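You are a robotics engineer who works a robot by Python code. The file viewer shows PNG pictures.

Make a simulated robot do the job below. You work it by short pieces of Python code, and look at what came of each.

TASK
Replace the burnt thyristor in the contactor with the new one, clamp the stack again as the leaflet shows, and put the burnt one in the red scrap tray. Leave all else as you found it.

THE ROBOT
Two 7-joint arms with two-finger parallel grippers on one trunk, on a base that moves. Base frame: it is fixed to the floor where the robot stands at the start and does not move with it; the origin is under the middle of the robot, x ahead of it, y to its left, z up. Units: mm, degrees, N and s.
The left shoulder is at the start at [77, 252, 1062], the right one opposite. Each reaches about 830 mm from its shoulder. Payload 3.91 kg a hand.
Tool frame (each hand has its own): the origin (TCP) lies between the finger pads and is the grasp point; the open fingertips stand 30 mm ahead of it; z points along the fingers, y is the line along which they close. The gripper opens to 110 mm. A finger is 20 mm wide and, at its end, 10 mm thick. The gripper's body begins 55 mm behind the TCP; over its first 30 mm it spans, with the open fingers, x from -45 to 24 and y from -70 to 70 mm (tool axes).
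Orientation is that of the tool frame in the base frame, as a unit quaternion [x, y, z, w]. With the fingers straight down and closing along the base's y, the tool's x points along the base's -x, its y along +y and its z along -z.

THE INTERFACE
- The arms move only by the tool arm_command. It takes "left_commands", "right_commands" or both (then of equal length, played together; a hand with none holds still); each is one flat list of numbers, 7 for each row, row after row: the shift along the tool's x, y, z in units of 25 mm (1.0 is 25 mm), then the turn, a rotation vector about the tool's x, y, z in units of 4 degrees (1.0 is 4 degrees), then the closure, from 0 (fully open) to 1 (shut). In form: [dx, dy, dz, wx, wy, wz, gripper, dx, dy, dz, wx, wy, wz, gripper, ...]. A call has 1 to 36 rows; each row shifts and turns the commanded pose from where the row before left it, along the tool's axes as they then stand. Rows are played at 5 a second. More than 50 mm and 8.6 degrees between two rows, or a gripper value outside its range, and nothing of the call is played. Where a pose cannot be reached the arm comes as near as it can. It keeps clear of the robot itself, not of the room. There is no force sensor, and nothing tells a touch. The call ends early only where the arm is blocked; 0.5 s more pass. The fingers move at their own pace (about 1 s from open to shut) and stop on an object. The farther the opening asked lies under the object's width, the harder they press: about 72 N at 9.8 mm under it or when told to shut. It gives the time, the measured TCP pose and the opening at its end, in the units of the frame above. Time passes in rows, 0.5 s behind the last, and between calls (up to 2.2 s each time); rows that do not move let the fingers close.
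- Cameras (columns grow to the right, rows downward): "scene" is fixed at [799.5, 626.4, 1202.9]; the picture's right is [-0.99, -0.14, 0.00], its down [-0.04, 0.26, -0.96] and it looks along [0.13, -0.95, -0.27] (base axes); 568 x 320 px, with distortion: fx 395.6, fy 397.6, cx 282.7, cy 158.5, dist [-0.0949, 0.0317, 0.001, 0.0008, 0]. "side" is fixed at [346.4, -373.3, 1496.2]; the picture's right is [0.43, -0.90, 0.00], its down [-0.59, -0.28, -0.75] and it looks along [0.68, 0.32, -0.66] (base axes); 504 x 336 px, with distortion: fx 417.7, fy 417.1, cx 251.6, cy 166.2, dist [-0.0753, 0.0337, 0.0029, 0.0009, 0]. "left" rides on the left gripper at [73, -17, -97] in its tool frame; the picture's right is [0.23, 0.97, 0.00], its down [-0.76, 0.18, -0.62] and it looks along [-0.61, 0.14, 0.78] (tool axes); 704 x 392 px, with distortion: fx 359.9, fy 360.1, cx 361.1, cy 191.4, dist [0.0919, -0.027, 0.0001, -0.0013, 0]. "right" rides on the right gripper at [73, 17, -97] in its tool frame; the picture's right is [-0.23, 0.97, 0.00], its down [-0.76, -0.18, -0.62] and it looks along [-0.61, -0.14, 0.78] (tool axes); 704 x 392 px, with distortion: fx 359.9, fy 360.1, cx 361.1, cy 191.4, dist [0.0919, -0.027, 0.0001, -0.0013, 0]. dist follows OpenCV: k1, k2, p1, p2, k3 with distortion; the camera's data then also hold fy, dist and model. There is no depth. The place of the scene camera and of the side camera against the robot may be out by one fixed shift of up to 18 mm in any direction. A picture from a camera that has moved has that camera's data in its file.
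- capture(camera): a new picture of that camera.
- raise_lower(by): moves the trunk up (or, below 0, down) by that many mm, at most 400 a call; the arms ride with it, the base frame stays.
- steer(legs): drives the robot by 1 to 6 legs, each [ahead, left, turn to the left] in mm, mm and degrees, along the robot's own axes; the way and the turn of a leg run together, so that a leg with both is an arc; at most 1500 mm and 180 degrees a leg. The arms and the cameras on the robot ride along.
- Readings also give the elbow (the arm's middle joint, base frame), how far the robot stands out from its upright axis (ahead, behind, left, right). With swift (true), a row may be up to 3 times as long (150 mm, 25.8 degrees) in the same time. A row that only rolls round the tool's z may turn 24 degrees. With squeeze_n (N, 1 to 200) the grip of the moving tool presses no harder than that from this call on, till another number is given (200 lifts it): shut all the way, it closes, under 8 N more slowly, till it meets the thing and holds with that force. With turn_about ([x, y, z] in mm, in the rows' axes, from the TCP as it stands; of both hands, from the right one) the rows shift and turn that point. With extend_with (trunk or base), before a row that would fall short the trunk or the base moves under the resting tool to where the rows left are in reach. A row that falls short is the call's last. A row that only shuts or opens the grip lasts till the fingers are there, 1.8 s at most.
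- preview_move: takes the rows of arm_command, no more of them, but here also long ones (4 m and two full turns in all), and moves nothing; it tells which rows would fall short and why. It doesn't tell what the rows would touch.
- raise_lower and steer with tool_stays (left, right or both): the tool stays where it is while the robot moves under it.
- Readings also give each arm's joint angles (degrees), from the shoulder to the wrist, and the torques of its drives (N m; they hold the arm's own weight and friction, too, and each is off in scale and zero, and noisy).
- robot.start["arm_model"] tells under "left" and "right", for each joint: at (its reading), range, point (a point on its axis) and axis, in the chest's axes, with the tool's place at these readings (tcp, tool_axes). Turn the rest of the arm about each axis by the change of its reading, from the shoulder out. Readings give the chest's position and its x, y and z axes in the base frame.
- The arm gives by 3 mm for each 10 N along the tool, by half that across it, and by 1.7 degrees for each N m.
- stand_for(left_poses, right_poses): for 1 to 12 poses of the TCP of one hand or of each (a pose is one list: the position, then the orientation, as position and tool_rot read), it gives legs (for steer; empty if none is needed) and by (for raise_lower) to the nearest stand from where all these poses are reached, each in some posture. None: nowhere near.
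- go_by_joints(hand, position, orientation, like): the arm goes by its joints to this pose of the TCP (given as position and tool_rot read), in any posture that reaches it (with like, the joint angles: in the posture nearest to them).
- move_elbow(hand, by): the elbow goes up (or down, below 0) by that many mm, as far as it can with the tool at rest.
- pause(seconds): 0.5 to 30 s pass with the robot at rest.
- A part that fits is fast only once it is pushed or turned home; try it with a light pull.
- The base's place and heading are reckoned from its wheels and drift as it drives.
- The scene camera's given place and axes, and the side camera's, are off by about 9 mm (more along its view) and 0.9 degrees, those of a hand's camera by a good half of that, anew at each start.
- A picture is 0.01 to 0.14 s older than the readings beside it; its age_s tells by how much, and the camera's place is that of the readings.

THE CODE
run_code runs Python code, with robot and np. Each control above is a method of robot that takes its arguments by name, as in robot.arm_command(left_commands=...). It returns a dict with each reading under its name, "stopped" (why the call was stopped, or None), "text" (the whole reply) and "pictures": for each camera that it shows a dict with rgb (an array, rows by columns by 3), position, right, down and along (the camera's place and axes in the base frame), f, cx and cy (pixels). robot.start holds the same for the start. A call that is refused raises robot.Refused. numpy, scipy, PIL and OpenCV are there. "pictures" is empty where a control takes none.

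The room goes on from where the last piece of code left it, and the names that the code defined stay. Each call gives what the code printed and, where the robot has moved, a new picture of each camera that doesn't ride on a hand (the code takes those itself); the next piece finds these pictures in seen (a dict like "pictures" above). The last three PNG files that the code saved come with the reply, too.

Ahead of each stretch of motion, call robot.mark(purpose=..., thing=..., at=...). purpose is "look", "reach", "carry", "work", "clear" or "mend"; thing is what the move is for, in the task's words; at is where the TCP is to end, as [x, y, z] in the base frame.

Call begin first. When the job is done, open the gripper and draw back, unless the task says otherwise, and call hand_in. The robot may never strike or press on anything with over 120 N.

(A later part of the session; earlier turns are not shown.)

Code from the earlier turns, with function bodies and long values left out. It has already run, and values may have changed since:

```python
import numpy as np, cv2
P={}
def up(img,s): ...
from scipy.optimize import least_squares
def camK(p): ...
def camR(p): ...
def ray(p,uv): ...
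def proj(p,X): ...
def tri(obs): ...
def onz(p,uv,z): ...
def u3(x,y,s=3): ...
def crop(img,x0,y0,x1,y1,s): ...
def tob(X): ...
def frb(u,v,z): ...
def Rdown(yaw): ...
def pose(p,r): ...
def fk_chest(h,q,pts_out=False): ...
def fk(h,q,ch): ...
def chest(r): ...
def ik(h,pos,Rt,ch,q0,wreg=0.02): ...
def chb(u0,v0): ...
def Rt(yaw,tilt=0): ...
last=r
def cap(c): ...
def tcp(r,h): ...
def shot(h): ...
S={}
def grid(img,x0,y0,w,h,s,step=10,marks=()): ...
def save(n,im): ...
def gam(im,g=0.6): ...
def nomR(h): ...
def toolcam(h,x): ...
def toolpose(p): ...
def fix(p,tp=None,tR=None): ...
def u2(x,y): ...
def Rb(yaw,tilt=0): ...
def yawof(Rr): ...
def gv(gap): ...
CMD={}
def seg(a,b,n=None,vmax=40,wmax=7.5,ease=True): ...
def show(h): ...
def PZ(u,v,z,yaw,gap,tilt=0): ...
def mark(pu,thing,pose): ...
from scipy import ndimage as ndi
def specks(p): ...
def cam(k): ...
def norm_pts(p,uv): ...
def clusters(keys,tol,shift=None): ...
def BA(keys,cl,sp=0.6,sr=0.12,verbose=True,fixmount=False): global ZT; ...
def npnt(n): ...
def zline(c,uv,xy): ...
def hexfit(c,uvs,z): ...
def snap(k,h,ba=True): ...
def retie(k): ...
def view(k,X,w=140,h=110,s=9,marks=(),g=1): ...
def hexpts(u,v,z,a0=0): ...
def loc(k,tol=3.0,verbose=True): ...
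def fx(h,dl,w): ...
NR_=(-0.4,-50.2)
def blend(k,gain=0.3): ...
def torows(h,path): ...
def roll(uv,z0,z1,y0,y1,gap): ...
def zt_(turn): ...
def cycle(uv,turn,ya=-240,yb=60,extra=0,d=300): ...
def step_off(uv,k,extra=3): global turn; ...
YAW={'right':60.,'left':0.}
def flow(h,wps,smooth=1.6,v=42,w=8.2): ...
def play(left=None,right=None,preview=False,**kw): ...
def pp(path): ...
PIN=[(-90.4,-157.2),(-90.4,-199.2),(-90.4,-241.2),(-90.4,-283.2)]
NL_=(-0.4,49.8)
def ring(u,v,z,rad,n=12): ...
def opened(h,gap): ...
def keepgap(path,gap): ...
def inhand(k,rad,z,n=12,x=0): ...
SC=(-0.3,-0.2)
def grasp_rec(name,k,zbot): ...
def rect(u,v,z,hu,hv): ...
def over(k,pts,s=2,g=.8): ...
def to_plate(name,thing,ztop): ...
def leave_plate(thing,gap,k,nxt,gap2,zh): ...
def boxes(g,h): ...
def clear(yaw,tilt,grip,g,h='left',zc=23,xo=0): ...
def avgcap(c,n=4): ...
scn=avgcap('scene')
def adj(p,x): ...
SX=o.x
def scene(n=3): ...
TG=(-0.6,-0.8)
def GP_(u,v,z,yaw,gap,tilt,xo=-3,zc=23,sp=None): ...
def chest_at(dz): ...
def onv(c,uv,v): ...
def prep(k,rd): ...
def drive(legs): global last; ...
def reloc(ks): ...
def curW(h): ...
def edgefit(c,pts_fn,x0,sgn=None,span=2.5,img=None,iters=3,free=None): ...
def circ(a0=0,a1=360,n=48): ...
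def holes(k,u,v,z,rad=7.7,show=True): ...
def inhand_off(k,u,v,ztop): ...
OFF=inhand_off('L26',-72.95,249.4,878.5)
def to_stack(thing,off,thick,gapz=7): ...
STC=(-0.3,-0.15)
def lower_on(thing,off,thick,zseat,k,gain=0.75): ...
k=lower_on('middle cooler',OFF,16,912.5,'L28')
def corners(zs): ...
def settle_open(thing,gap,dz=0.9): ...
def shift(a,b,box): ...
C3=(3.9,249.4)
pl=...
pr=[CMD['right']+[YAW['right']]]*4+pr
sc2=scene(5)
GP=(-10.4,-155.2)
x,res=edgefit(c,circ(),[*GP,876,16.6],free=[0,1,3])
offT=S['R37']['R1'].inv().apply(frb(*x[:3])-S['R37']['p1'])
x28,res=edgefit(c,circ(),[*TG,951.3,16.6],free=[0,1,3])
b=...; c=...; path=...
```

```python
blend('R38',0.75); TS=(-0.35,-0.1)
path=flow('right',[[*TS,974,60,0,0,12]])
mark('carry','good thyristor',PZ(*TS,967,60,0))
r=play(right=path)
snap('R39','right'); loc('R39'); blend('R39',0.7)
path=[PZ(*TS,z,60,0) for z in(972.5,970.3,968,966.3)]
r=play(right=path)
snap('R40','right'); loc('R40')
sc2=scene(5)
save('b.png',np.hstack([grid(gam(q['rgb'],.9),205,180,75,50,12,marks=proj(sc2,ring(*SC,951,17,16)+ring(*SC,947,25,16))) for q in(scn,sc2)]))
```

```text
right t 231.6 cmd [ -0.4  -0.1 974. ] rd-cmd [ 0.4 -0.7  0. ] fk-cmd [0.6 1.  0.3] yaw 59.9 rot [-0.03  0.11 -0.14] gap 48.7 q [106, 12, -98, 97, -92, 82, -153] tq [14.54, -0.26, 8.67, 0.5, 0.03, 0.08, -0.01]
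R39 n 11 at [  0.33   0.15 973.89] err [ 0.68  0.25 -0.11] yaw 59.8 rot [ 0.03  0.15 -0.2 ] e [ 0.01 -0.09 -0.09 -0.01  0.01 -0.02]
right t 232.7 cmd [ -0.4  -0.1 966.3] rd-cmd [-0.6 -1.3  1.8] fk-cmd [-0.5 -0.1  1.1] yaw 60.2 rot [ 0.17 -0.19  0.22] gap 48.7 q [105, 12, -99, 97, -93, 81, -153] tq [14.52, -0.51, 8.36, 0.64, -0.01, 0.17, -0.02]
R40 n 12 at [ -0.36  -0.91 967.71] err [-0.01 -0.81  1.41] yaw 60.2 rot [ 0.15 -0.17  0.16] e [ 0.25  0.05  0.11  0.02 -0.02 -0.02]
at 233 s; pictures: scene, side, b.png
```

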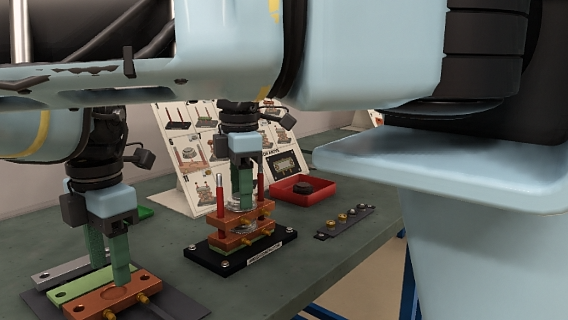

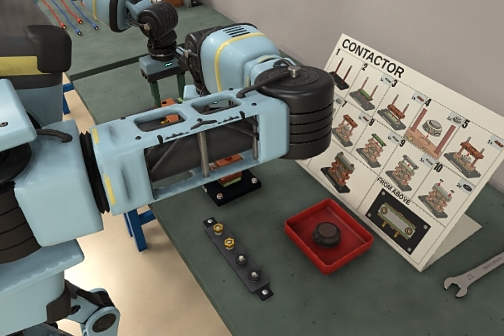

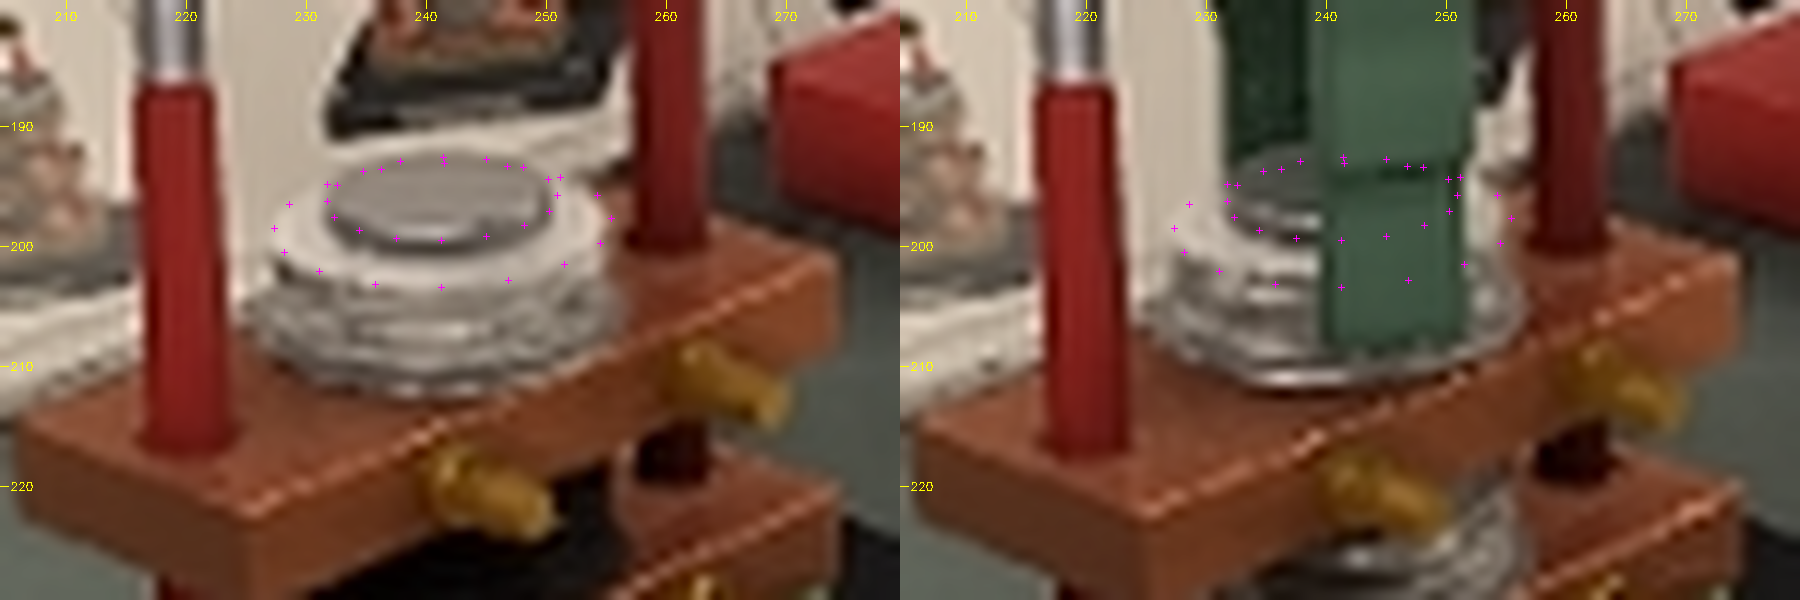

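```python
blend('R40',0.8)
path=[PZ(*TS,966.2,60,0)]*2+[PZ(*TS,966.2,60,62)]
mark('carry','good thyristor',path[-1])
r=play(right=path)
snap('R41','right'); loc('R41')
c=cam('R41');print(edgefit(c,circ(),[*TS,951.3,16.6],free=[0,1,3]),edgefit(c,circ(),[*TS,946.3,24.6],free=[0,1,3]))
c=cam('R27');print('before',edgefit(c,circ(),[*TS,951.3,16.6],free=[0,1,3]))
sc2=scene(5)
print(shift(scn,sc2,(225,196,238,213)))
save('b.png',np.hstack([grid(gam(q['rgb'],.9),205,180,75,50,12,marks=proj(sc2,ring(*SC,951,17,16)+ring(*SC,947,25,16))) for q in(scn,sc2)]))
```

```text
right t 233.6 cmd [ -0.4  -0.1 966.2] rd-cmd [-0.4 -1.1 -1.4] fk-cmd [-0.1  0.2 -0.8] yaw 60.1 rot [ 0.17 -0.2   0.11] gap 61.9 q [105, 12, -99, 97, -93, 81, -153] tq [13.79, -0.29, 7.7, 0.81, 0.01, 0.11, -0.01]
R41 n 9 at [ -0.32  -0.6  965.37] err [ 0.03 -0.5  -0.83] yaw 60.2 rot [ 0.12 -0.19  0.17] e [ 0.25  0.01  0.07 -0.01 -0.01  0.02]
(array([ -0.58326205,  -0.7055955 , 951.3       ,  16.56657678]), np.float64(0.33)) (array([ -0.84433752,  -0.78740563, 946.3       ,  24.62900833]), np.float64(0.17))
before (array([ -0.36773565,  -0.27245558, 951.3       ,  16.68061249]), np.float64(0.36))
[-0.26  0.14]
at 234 s; pictures: scene, side, b.png
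```

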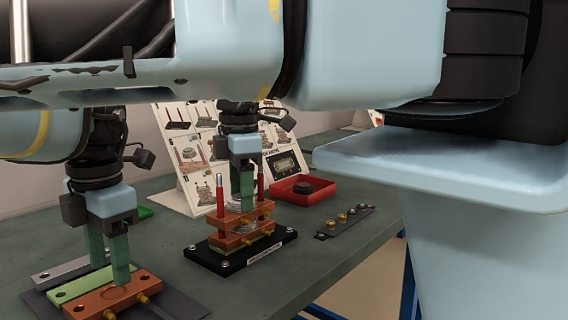

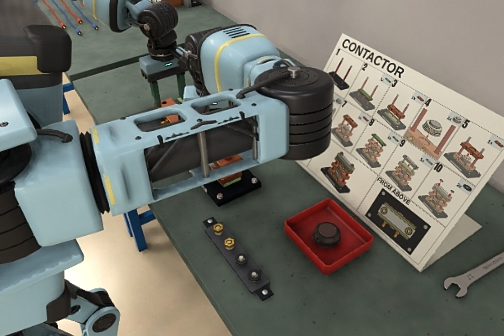

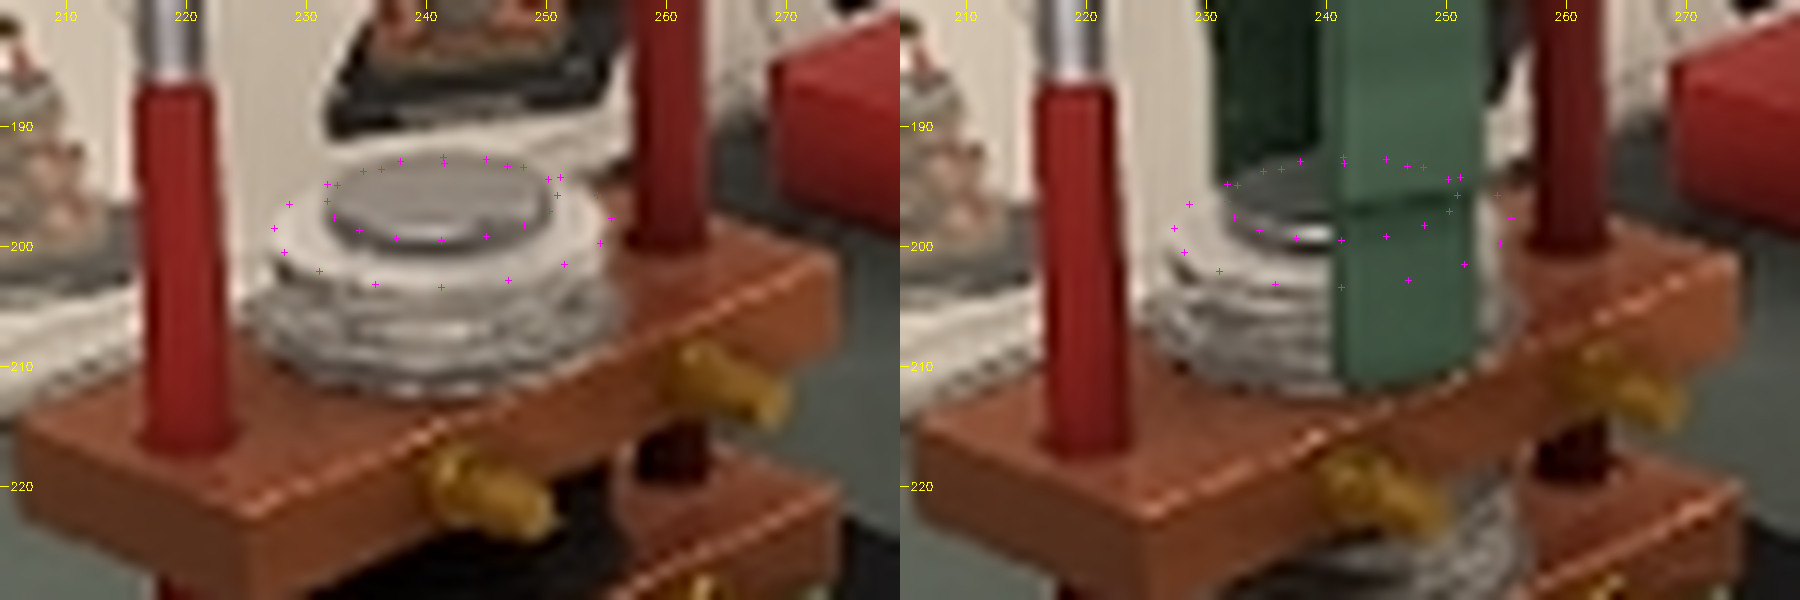

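```python
blend('R41',0.4)
H=holes('L30',3.9,249.4,878.5); cu,cv=H[:,0].mean(),H[0,1]+50; print(cu,cv)
blend('L30',0.7)
b=tob(CMD['right'][0])
pr=flow('right',[[b[0],b[1],985,60,62,0,15],[b[0],b[1],1040,58,62,0,30],[-25,-60,1058,45,55],[-80,-240,1010,-20,40],[*PIN[3],930,-45,33,0,30]])
mark('clear','good thyristor',pr[-1])
r=play(right=pr)
snap('R42','right'); loc('R42')
path=flow('left',[[cu,cv,906,90,58,0,16],[cu,cv,896,90,58,0,6]])+[PZ(cu,cv,896,90,0)]
mark('reach','top cooler',path[-1])
r=play(left=path)
snap('L31','left'); loc('L31')
OFF=inhand_off('L31',cu,cv,878.5)
if 48.5<last['left_finger_gap']<50.2 and abs(OFF[0])<1:
    blend('L31',0.5)
    r=to_stack('top cooler',OFF,16)
    snap('L32','left'); loc('L32')
    hb=tob(S['L32']['p1']); H=holes('L32',hb[0]+OFF[0],hb[1]+OFF[1],hb[2]+OFF[2])
    save('a.png',over('L32',ring(*H[0],16)+ring(*H[1],16)+[frb(*NL_,1003),frb(*NR_,1003)],2))
```

```text
hole [  4.47 198.19 878.5    7.55] 0.38
  hole [  3.66 298.83 878.5    7.77] 0.11
4.064425374901929 248.18853092583686
right t 237.6 cmd [ -90.4 -283.2  930. ] rd-cmd [-0.4 -0.7  0.1] fk-cmd [ 0.1 -1.2  1. ] yaw -44.9 rot [-0.27  0.21  0.11] gap 32.9 q [102, 66, -106, 135, -106, 78, -62] tq [8.58, 0.42, 5.96, 2.31, -0.02, 0.02, 0.02]
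R42 n 9 at [ -90.03 -284.4   930.87] err [ 0.37 -1.2   0.87] yaw -44.9 rot [-0.31  0.15  0.06] e [ 0.07 -0.27  0.1  -0.03 -0.   -0.03]
left t 239.9 cmd [  4.1 248.2 896. ] rd-cmd [-0.2  0.9  0. ] fk-cmd [-0.6  0.3  0. ] yaw 90.0 rot [-0.1  -0.06 -0.  ] gap 49.4 q [104, 51, -109, 109, -100, 70, -32] tq [16.61, 0.11, 8.59, 1.22, 0.05, -0.22, 0.08]
L31 n 4 at [  3.87 248.43 896.18] err [-0.19  0.24  0.18] yaw 89.9 rot [-0.12 -0.05 -0.1 ] e [-0.14 -0.03 -0.08 -0.02  0.01  0.  ]
  hole [  4.45 199.24 878.5    7.09] 0.48
  hole [  3.78 299.45 878.5    7.76] 0.1
offset [  0.25   0.81 -17.68] len 100.22 yaw 0.38
left t 243.1 cmd [  -0.5   -1.  1043.7] rd-cmd [-0.3 -0.7 -1.1] fk-cmd [ 0.2 -0.4 -2. ] yaw 89.9 rot [ 0.41 -0.03 -0.06] gap 49.4 q [115, 15, -97, 100, -83, 84, -8] tq [21.56, 1.18, 11.24, -1.41, -0.05, -0.25, 0.02]
L32 n 20 at [  -0.4    -1.9  1042.54] err [ 0.15 -0.94 -1.14] yaw 89.8 rot [ 0.37 -0.01 -0.16] e [ 0.12 -0.11  0.04 -0.04 -0.04 -0.03]
  hole [  -0.04  -50.37 1024.86    7.89] 0.08
  hole [  -0.57   49.6  1024.86    7.85] 0.11
at 243 s; pictures: scene, side, a.png
```

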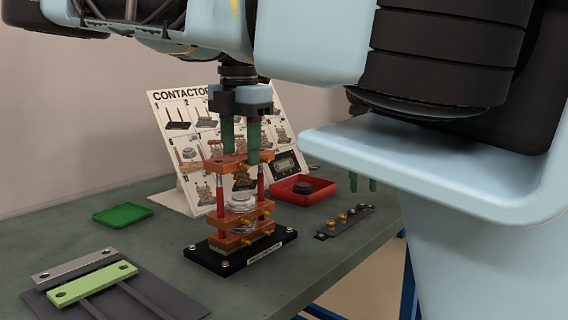

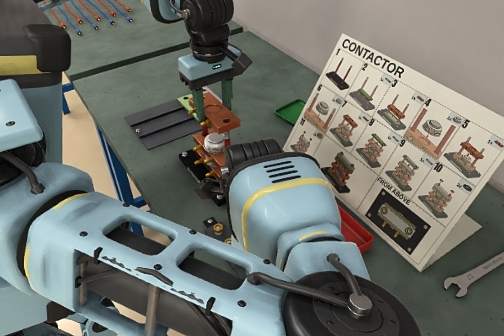

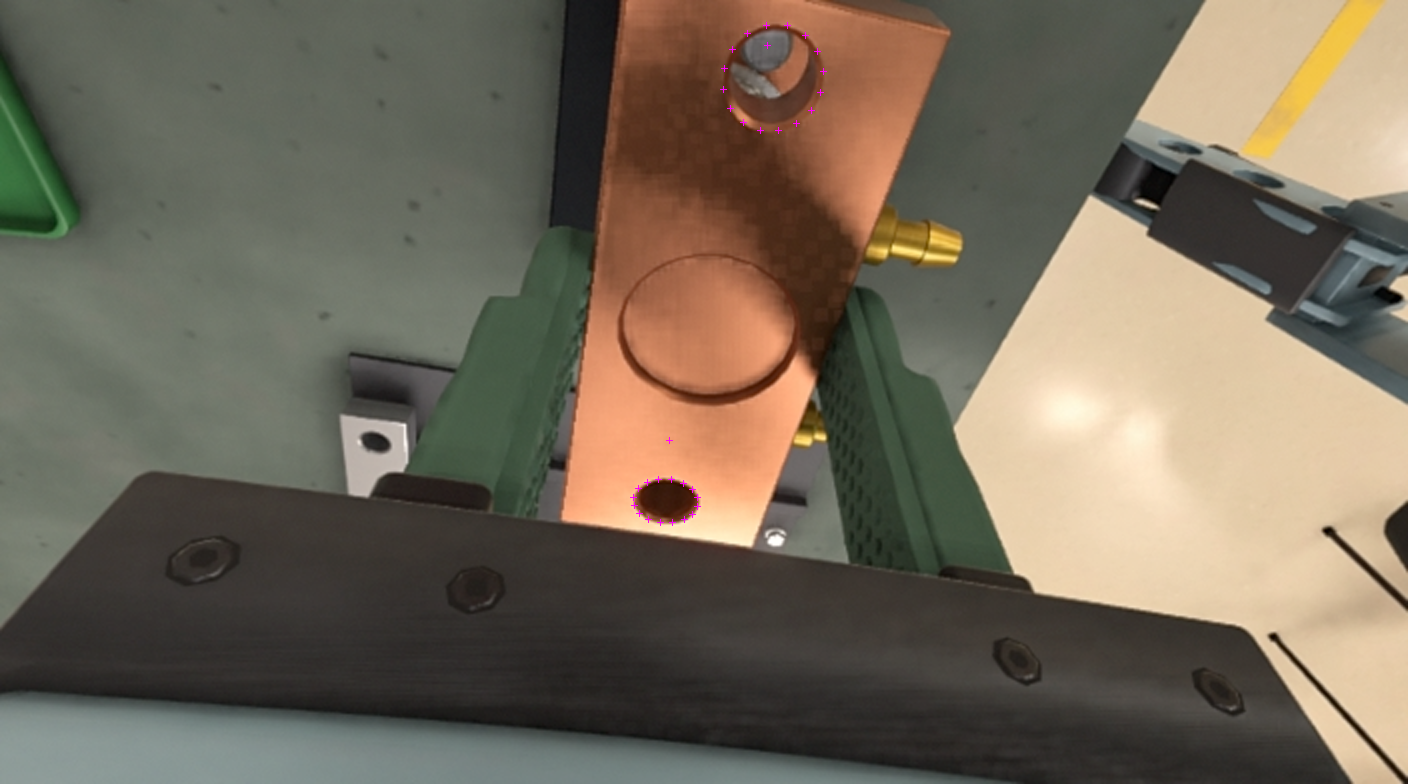

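```python
def hover_off(k,H,dz):
    hb=tob(S[k]['p1']); off=np.array([H[:,0].mean()-hb[0],H[:,1].mean()-hb[1],dz]); yaw=np.degrees(-(H[1,0]-H[0,0])/100); yc=yawof(S[k]['R1'])-yaw-0.1
    print('off',off.round(2),'yaw cmd',round(yc,2)); return off,yc
def lower_on(thing,off,thick,zseat,k,yc=90):
    tu,tv=STC[0]-off[0],STC[1]-off[1]; zb=thick-off[2]
    z1=972 if zseat<965 else zseat-0.6
    path=flow('left',[[tu,tv,1004+zb,yc,0,0,4],[tu,tv,z1+zb+4,yc,0,0,7],[tu,tv,z1+zb,yc,0,0,4]])
    mark('carry',thing,PZ(tu,tv,zseat+zb,90,0)); play(left=path)
    snap(k,'left'); loc(k); e=tob(S[k]['p1'])-tob(CMD['left'][0])
    if z1>zseat and e[2]<2.4:
        blend(k,0.5)
        path=flow('left',[[tu,tv,zseat+zb+6,yc,0,0,10],[tu,tv,zseat+zb-0.8,yc,0,0,4]])
        play(left=path); snap(k+'b','left'); loc(k+'b'); k=k+'b'
    print('bottom at',tob(S[k]['p1'])[2]-zb,'seat',zseat); return k
OFF,yc=hover_off('L32',H,OFF[2]); blend('L32',0.75)
k=lower_on('top cooler',OFF,16,951,'L33',yc)
save('a.png',up(S[k]['rgb'],2))
sc2=scene(5)
save('b.png',grid(gam(sc2['rgb'],.8),195,165,95,95,11,marks=proj(sc2,corners((967,951,928.5,912.5)))))
```

```text
off [  0.1    1.51 -17.68] yaw cmd 89.43
left t 244.9 cmd [  -0.4   -1.7 1005.7] rd-cmd [ 0.6 -1.8 -1.4] fk-cmd [ 0.  -0.6 -1.2] yaw 89.4 rot [-0.05  0.1  -0.  ] gap 49.4 q [112, 15, -100, 100, -87, 81, -8] tq [22.48, 0.67, 11.5, -0.63, 0.04, -0.18, 0.1]
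L33 n 24 at [  -0.15   -2.36 1004.87] err [ 0.25 -0.7  -0.81] yaw 89.3 rot [-0.1   0.02 -0.09] e [ 0.31  0.53  0.17  0.03 -0.07 -0.01]
left t 246.1 cmd [ -0.4  -1.7 983.9] rd-cmd [0.  0.3 0.2] fk-cmd [ 0.7 -0.2  0.6] yaw 89.4 rot [-0.1  -0.05 -0.  ] gap 49.4 q [110, 14, -102, 100, -88, 78, -8] tq [20.73, -0.13, 10.46, -0.68, -0.17, -0.23, 0.15]
L33b n 23 at [  0.05  -1.55 984.6 ] err [0.45 0.12 0.71] yaw 89.3 rot [-0.15 -0.07 -0.13] e [ 0.2  -0.06  0.01 -0.01 -0.02 -0.03]
bottom at 950.9140832931714 seat 951
at 246 s; pictures: scene, side, a.png, b.png
```

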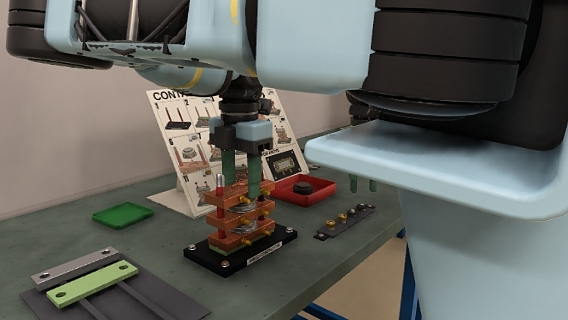

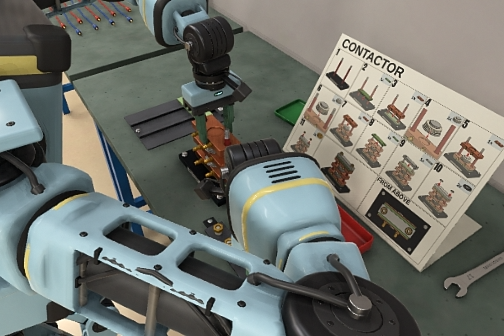

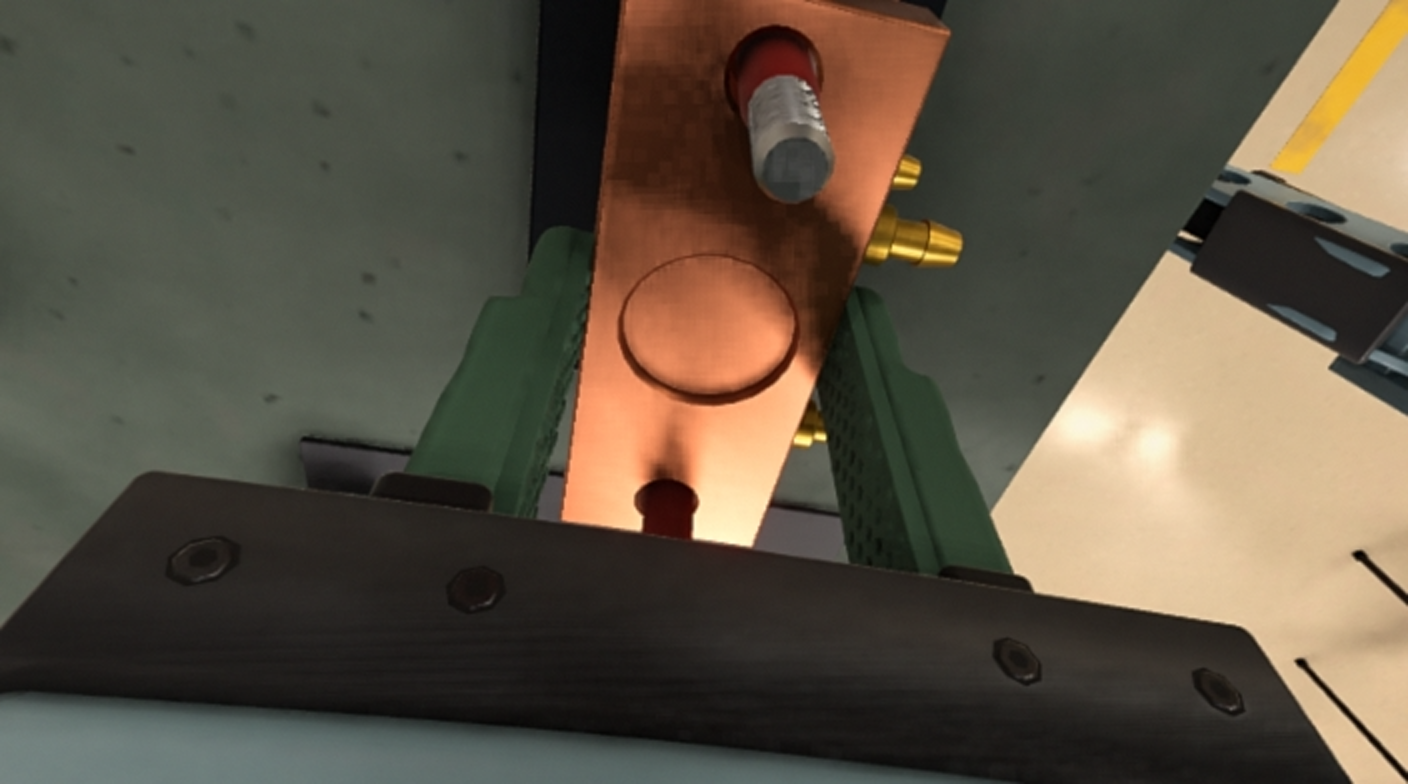

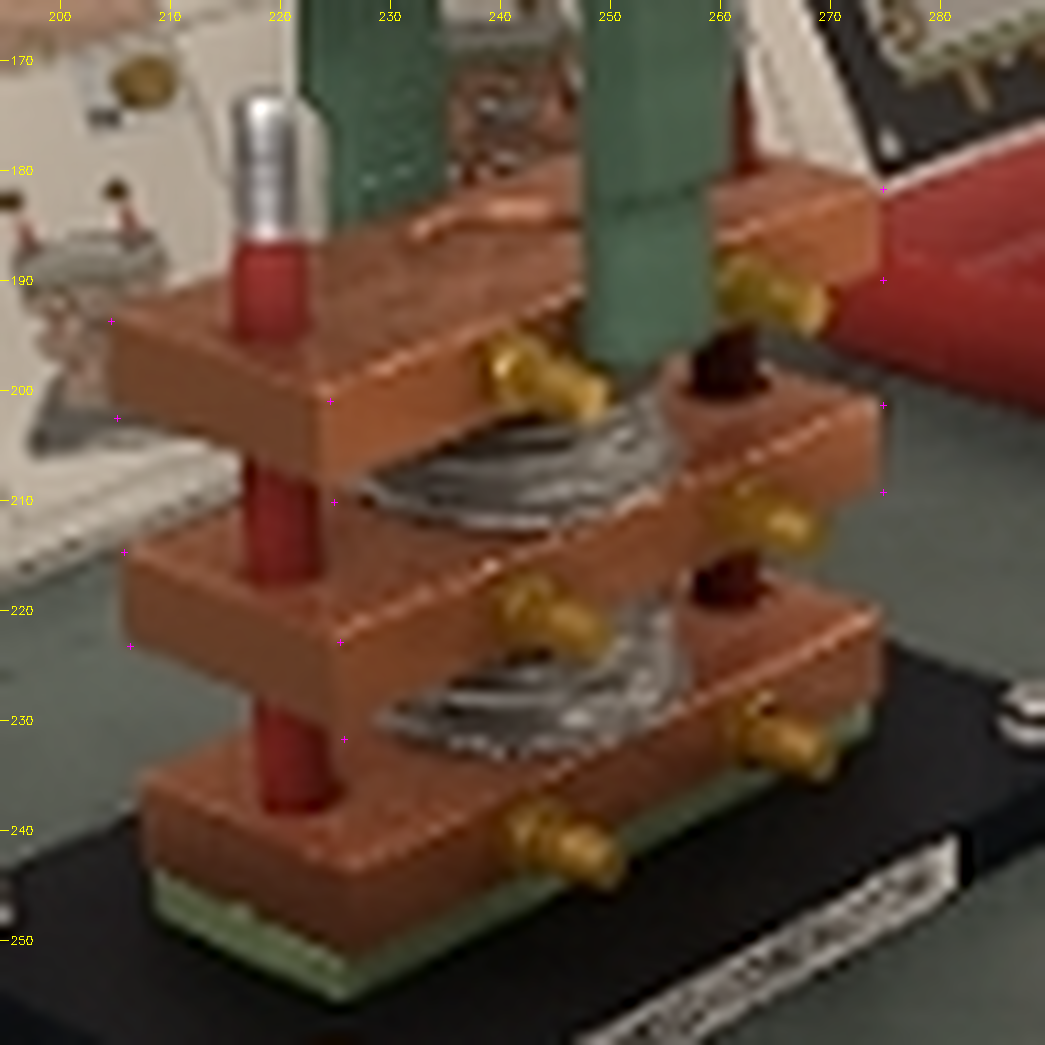

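```python
def to_slot(thing,nxt,gap0,uv,gap,zh,k0,k):
    mark('clear',thing,CMD['left']); play(left=opened('left',gap0),quiet=True)
    snap(k0,'left'); loc(k0); blend(k0,0.4); b=tob(CMD['left'][0])
    path=keepgap(flow('left',[[b[0],b[1],b[2]+14,90,gap0,0,14],[b[0],b[1],1040,90,gap0,0,30],[uv[0]*.15,50,1052,90,gap0],[uv[0]*.85,200,1005,90,gap],[*uv,zh,90,gap,0,30]]),gap)
    mark('reach',nxt,path[-1]); play(left=path); snap(k,'left'); loc(k)
to_slot('top cooler','insulator',59,(69.1,249.1),52,925,'L34','L35')
H=holes('L35',69.1,249.1,870.4)
save('a.png',over('L35',ring(*H[0],16)+ring(*H[1],16)+rect(69.1,249.1,870.4,22,62),2))
sc2=scene(5); S0=adj(P['scene'],SX)
for bx in[(204,195,216,203),(238,193,250,204),(263,186,276,196)]: print(bx,shift(S0,sc2,bx))
```

```text
L34 n 22 at [  0.43  -1.62 983.45] err [ 0.83  0.04 -0.43] yaw 89.4 rot [-0.13 -0.02 -0.08] e [ 0.18 -0.1  -0.14 -0.03 -0.04 -0.05]
left t 249.9 cmd [ 69.1 249.1 925. ] rd-cmd [-3.  -0.5 -0.4] fk-cmd [-2.5 -0.4 -0.1] yaw 90.2 rot [0.2  0.11 0.2 ] gap 52.5 q [105, 45, -106, 96, -93, 74, -40] tq [18.24, -0.16, 8.61, 0.25, -0.03, -0.22, 0.0]
L35 n 9 at [ 66.85 248.93 925.49] err [-2.25 -0.17  0.49] yaw 90.1 rot [ 0.16 -0.02  0.13] e [ 0.44  0.11  0.29  0.02 -0.06 -0.06]
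  hole [ 69.52 198.39 870.4    6.92] 0.11
  hole [ 68.04 298.29 870.4    7.54] 0.29
(204, 195, 216, 203) [-0.14  0.46]
(238, 193, 250, 204) [-0.3  -0.14]
(263, 186, 276, 196) [-0.33 -0.09]
at 250 s; pictures: scene, side, a.png
```

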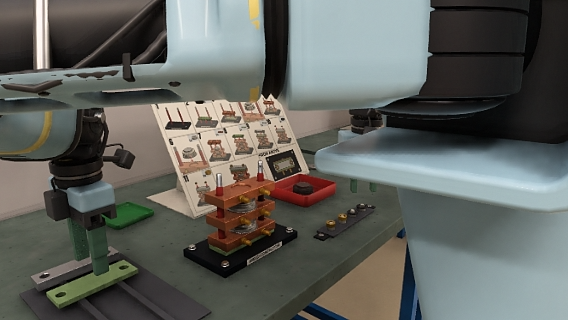

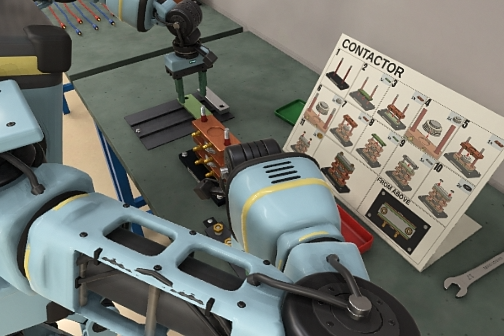

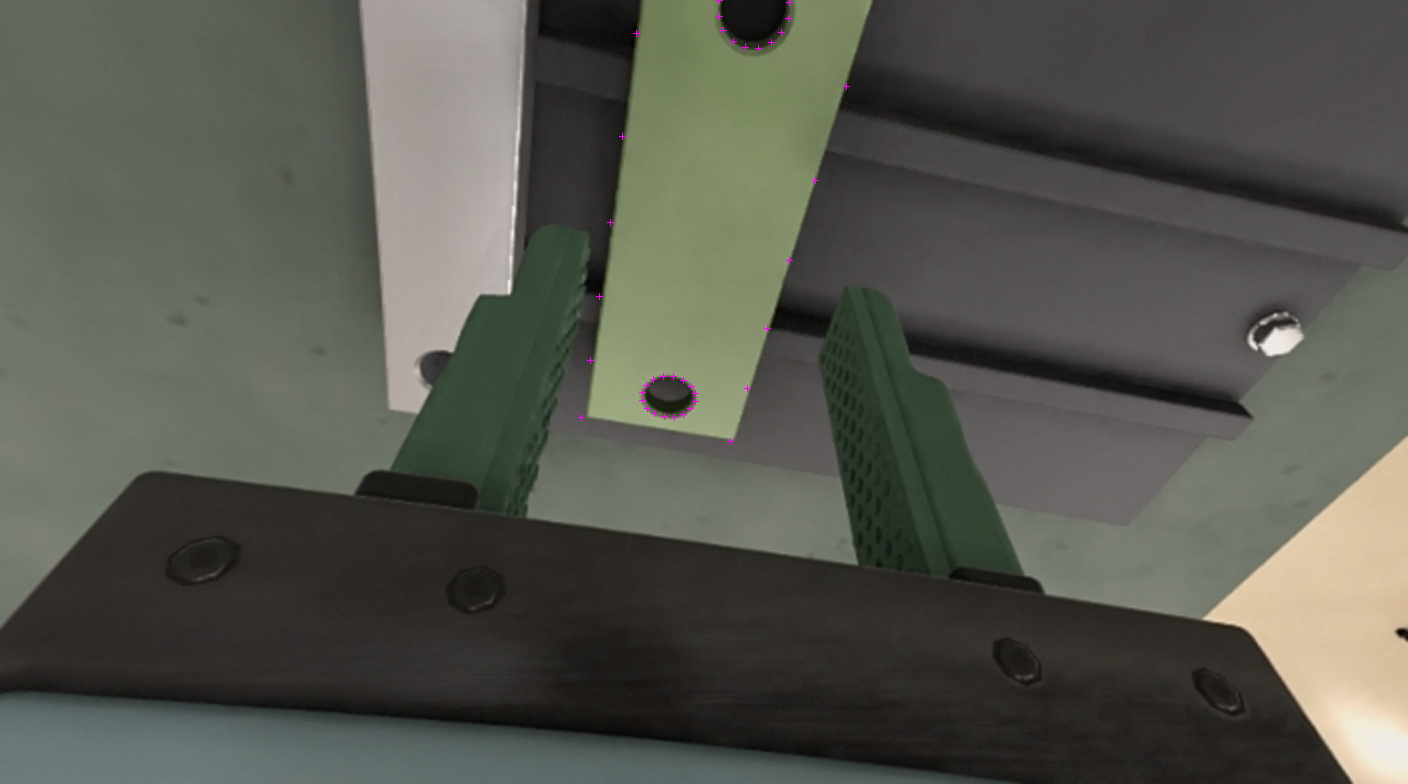

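```python
print(tob(S['L35']['p1']), tob(CMD['left'][0]))
save('a',over('L35',[frb(68.7+du,248.7+dv,870.4) for du in(-22,0,22) for dv in(-50,0,50)]+[frb(126.7+du,249.6+dv,875.4) for du in(-15,15) for dv in(-50,0,50)]))
save('b',up(gam(scene(3)['rgb'],.8),2))
```

```text
[ 66.85098334 248.92826525 925.4857937 ] [ 69.1 249.1 925. ]
Traceback (most recent call last):
  File "code88", line 2, in <module>
    save('a',over('L35',[frb(68.7+du,248.7+dv,870.4) for du in(-22,0,22) for dv in(-50,0,50)]+[frb(126.7+du,249.6+dv,875.4) for du in(-15,15) for dv in(-50,0,50)]))
    ~~~~^^^^^^^^^^^^^^^^^^^^^^^^^^^^^^^^^^^^^^^^^^^^^^^^^^^^^^^^^^^^^^^^^^^^^^^^^^^^^^^^^^^^^^^^^^^^^^^^^^^^^^^^^^^^^^^^^^^^^^^^^^^^^^^^^^^^^^^^^^^^^^^^^^^^^^^^^^^^
  File "code9", line 28, in save
    def save(n,im): Image.fromarray(im).save(n)
                    ~~~~~~~~~~~~~~~~~~~~~~~~^^^
ValueError: unknown file extension:
at 250 s; pictures: none, as the robot has not moved
```

```python
save('a.png',over('L35',[frb(68.7+du,248.7+dv,870.4) for du in(-22,0,22) for dv in(-50,0,50)]+[frb(126.7+du,249.6+dv,875.4) for du in(-15,15) for dv in(-50,0,50)]))
save('b.png',up(gam(scene(3)['rgb'],.8),2))
```

```text
at 250 s; pictures: a.png, b.png
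```

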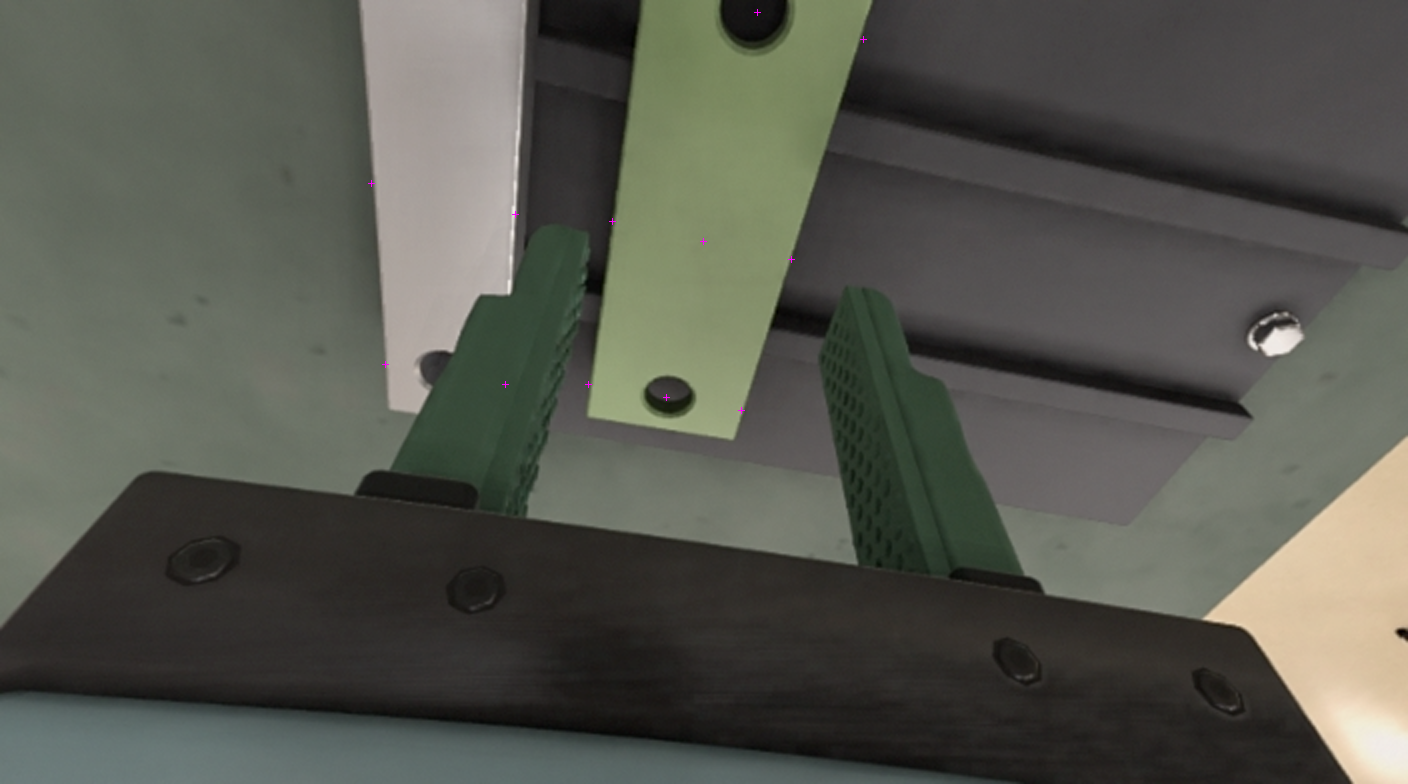

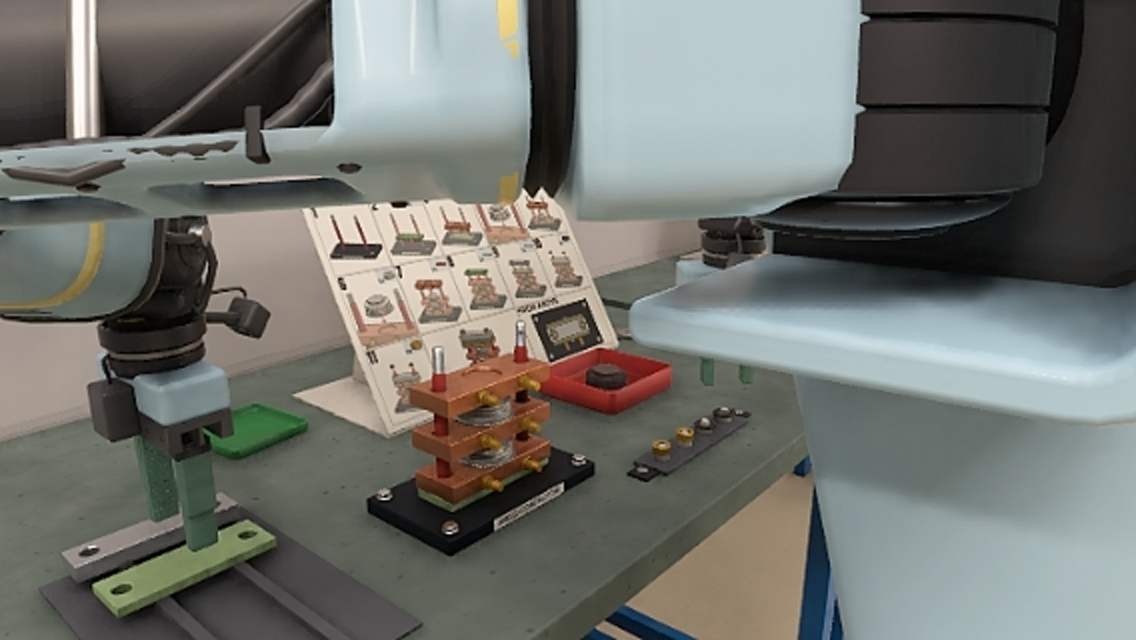

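```python
blend('L35',0.75)
path=flow('left',[[68.8,248.7,900,90,52,0,14],[68.8,248.7,894.8,90,52,0,6]])
mark('reach','insulator',path[-1]); play(left=path)
snap('L36','left'); loc('L36')
save('a.png',over('L36',[frb(68.7+du,248.7+dv,870.4) for du in(-22,0,22) for dv in(-50,0,50)]))
```

```text
left t 251.2 cmd [ 68.8 248.7 894.8] rd-cmd [-0.1  0.7  0.2] fk-cmd [-0.4  1.2 -1. ] yaw 90.2 rot [0.2  0.11 0.2 ] gap 52.5 q [102, 44, -106, 93, -95, 71, -41] tq [19.04, -0.2, 8.42, 0.33, -0.02, -0.26, 0.06]
L36 n 6 at [ 69.17 249.59 894.69] err [ 0.37  0.89 -0.11] yaw 90.1 rot [0.18 0.03 0.12] e [ 0.5   0.14  0.11 -0.   -0.05 -0.06]
at 251 s; pictures: scene, side, a.png
```

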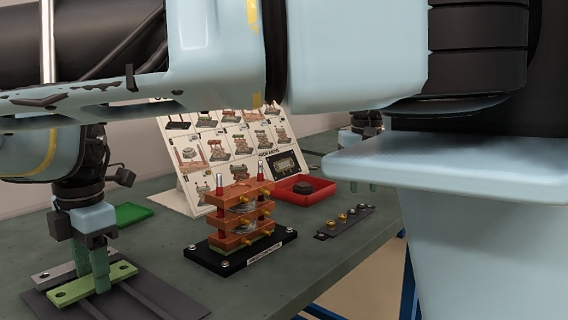

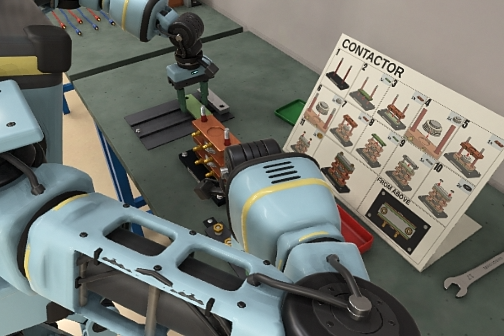

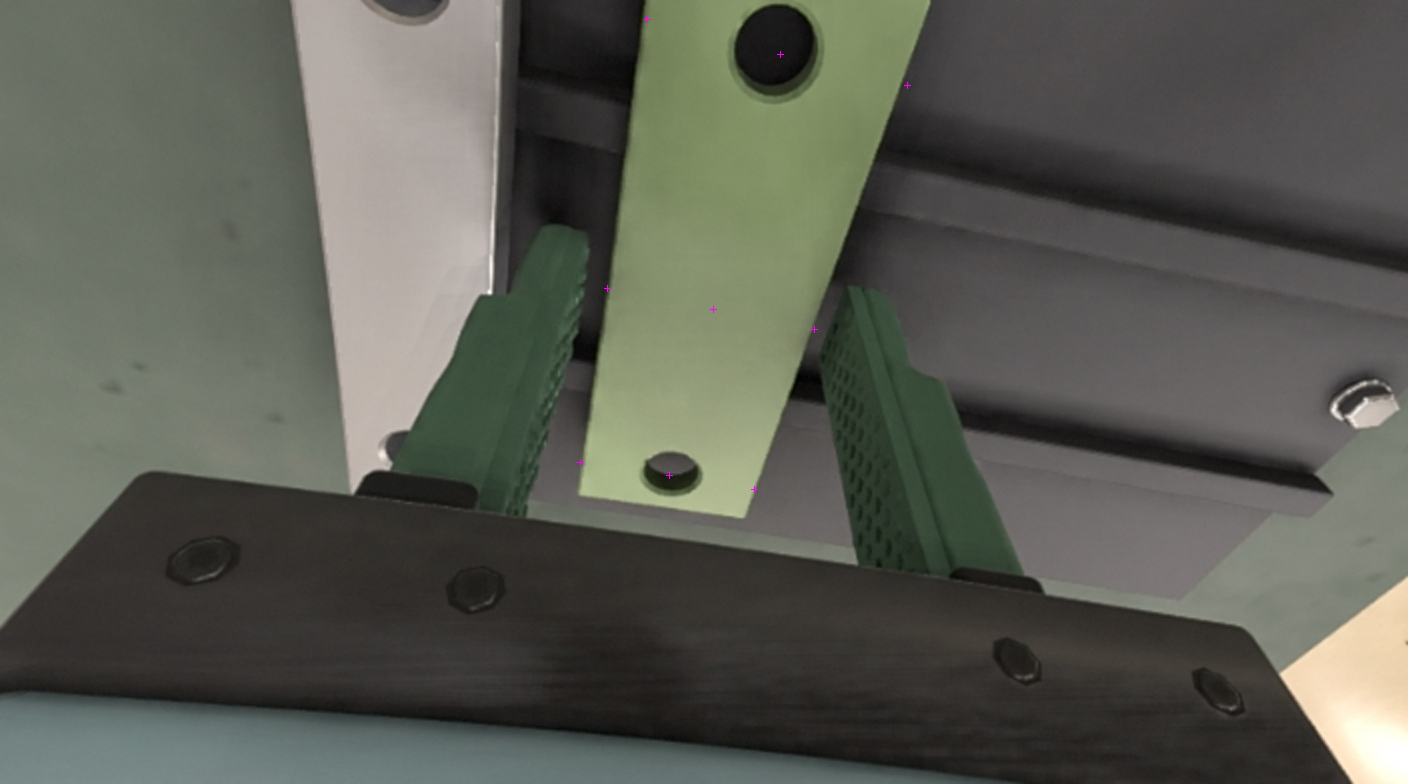

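```python
play(left=opened('left',0))
snap('L37','left'); loc('L37')
OFF=inhand_off('L37',68.8,248.7,870.4)
```

```text
left t 252.1 cmd [ 68.8 248.7 894.8] rd-cmd [-0.   0.6  0.3] fk-cmd [ 0.2  0.9 -0.4] yaw 90.1 rot [-0.16  0.04  0.1 ] gap 42.7 q [102, 44, -106, 93, -95, 71, -41] tq [19.41, -0.06, 8.24, 0.38, 0.1, -0.09, 0.07]
L37 n 6 at [ 69.33 249.75 894.74] err [ 0.53  1.05 -0.06] yaw 90.1 rot [-0.14 -0.02  0.09] e [ 0.31  0.12  0.08  0.   -0.02 -0.03]
  hole [ 70.09 198.52 870.4    6.8 ] 0.08
  hole [ 69.07 298.39 870.4    7.82] 0.13
offset [  0.25  -1.23 -24.34] len 99.87 yaw 0.58
at 252 s; pictures: scene, side
```

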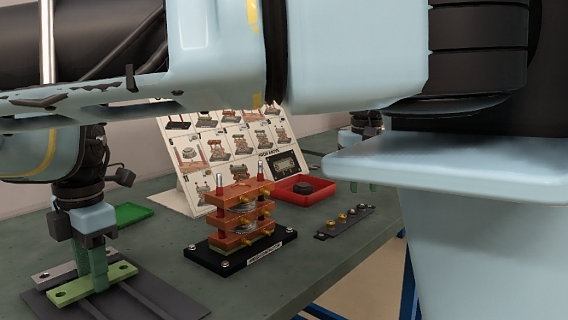

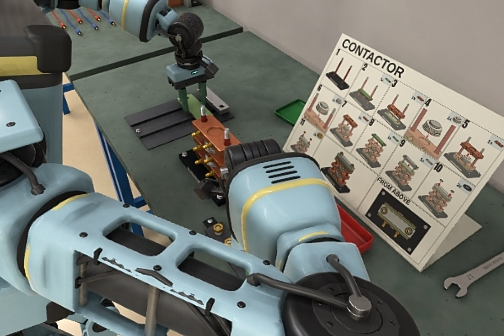

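```python
to_stack('insulator',OFF,8)
snap('L38','left'); loc('L38')
hb=tob(S['L38']['p1'])
H=holes('L38',hb[0]+OFF[0],hb[1]+OFF[1],hb[2]+OFF[2])
OFF,yc=hover_off('L38',H,OFF[2])
save('a.png',over('L38',[frb(*h[:3]) for h in H]+[frb(STC[0],STC[1]+d,1003) for d in(-50,50)]))
```

```text
left t 255.3 cmd [  -0.6    1.1 1042.3] rd-cmd [0.7 1.  1.1] fk-cmd [ 0.3  0.2 -0.5] yaw 90.0 rot [-0.1  -0.06 -0.  ] gap 42.7 q [116, 15, -98, 100, -83, 83, -8] tq [19.16, 0.88, 8.79, -0.54, -0.02, -0.32, 0.14]
L38 n 22 at [   0.3     1.58 1042.78] err [0.86 0.51 0.44] yaw 90.0 rot [-0.09 -0.11  0.04] e [ 0.22 -0.45 -0.27 -0.05 -0.05 -0.05]
  hole [   0.28  -49.69 1018.44    7.3 ] 0.52
  hole [  -0.01   50.35 1018.44    7.74] 0.22
off [ -0.17  -1.26 -24.34] yaw cmd 89.77
at 255 s; pictures: scene, side, a.png
```

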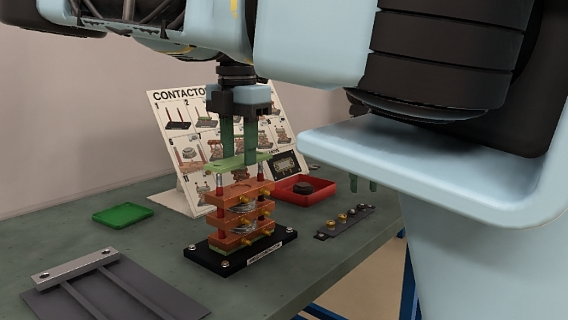

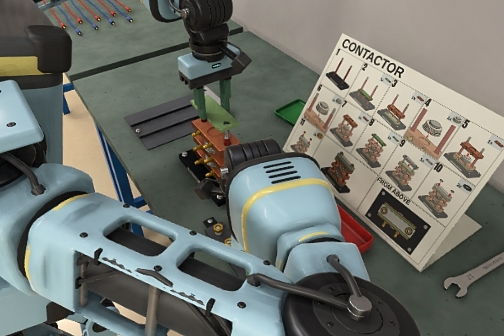

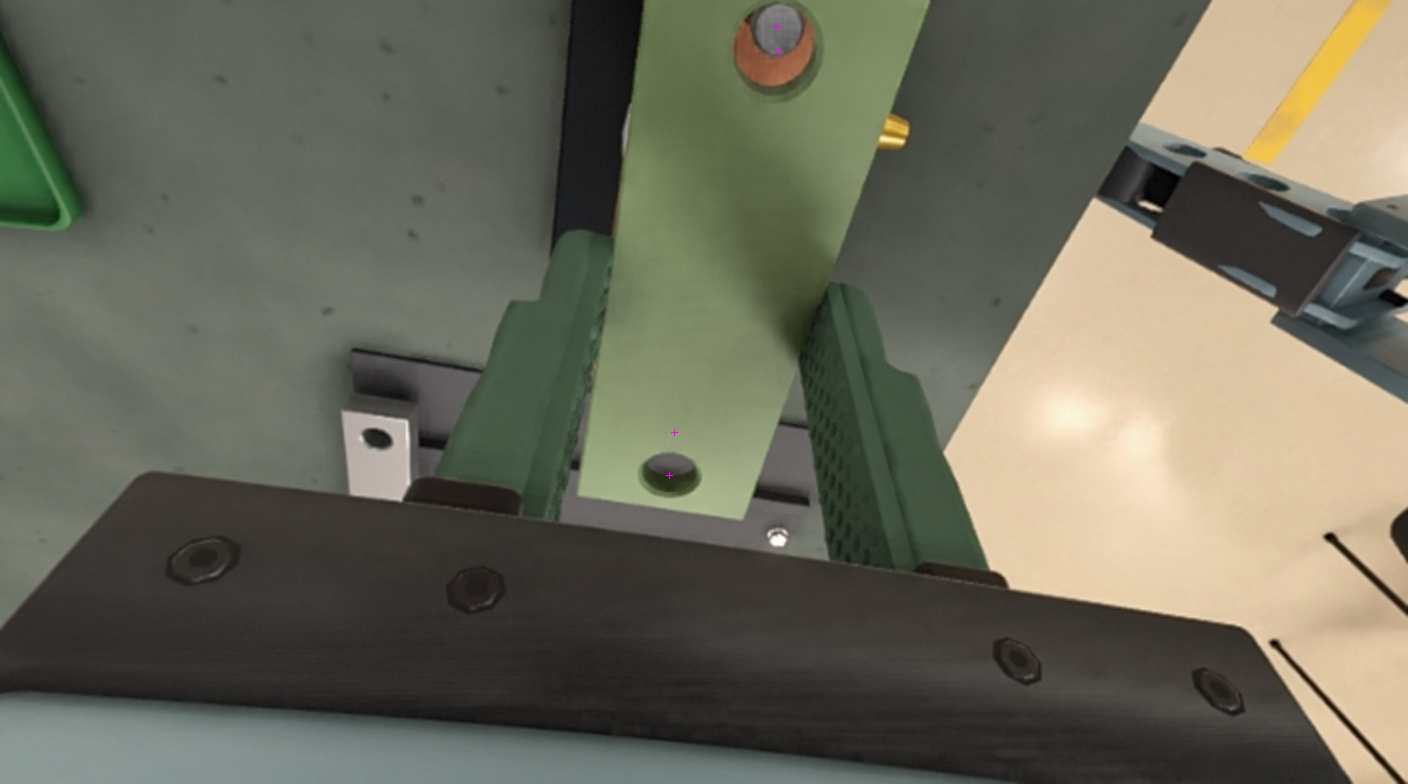

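```python
blend('L38',0.75)
k=lower_on('insulator',OFF,8,967,'L39',yc)
save('a.png',over(k,[frb(STC[0],STC[1]+d,1003) for d in(-50,50)]))
sc=scene(4); save('b.png',up(gam(sc['rgb'][140:290,170:320],.8),6))
```

```text
left t 257.4 cmd [ -0.1   1.1 998.7] rd-cmd [-0.9 -0.1  0.7] fk-cmd [-1.4  0.1  0. ] yaw 89.7 rot [-0.2  -0.11 -0.09] gap 42.7 q [112, 15, -101, 101, -87, 79, -7] tq [17.49, 0.15, 8.07, -0.27, 0.22, -0.09, 0.01]
L39 n 21 at [ -0.96   1.31 999.37] err [-0.83  0.21  0.63] yaw 89.6 rot [-0.3  -0.21 -0.15] e [ 0.44 -0.29 -0.13 -0.05 -0.06 -0.04]
bottom at 967.0304795288655 seat 967
at 257 s; pictures: scene, side, a.png, b.png
```

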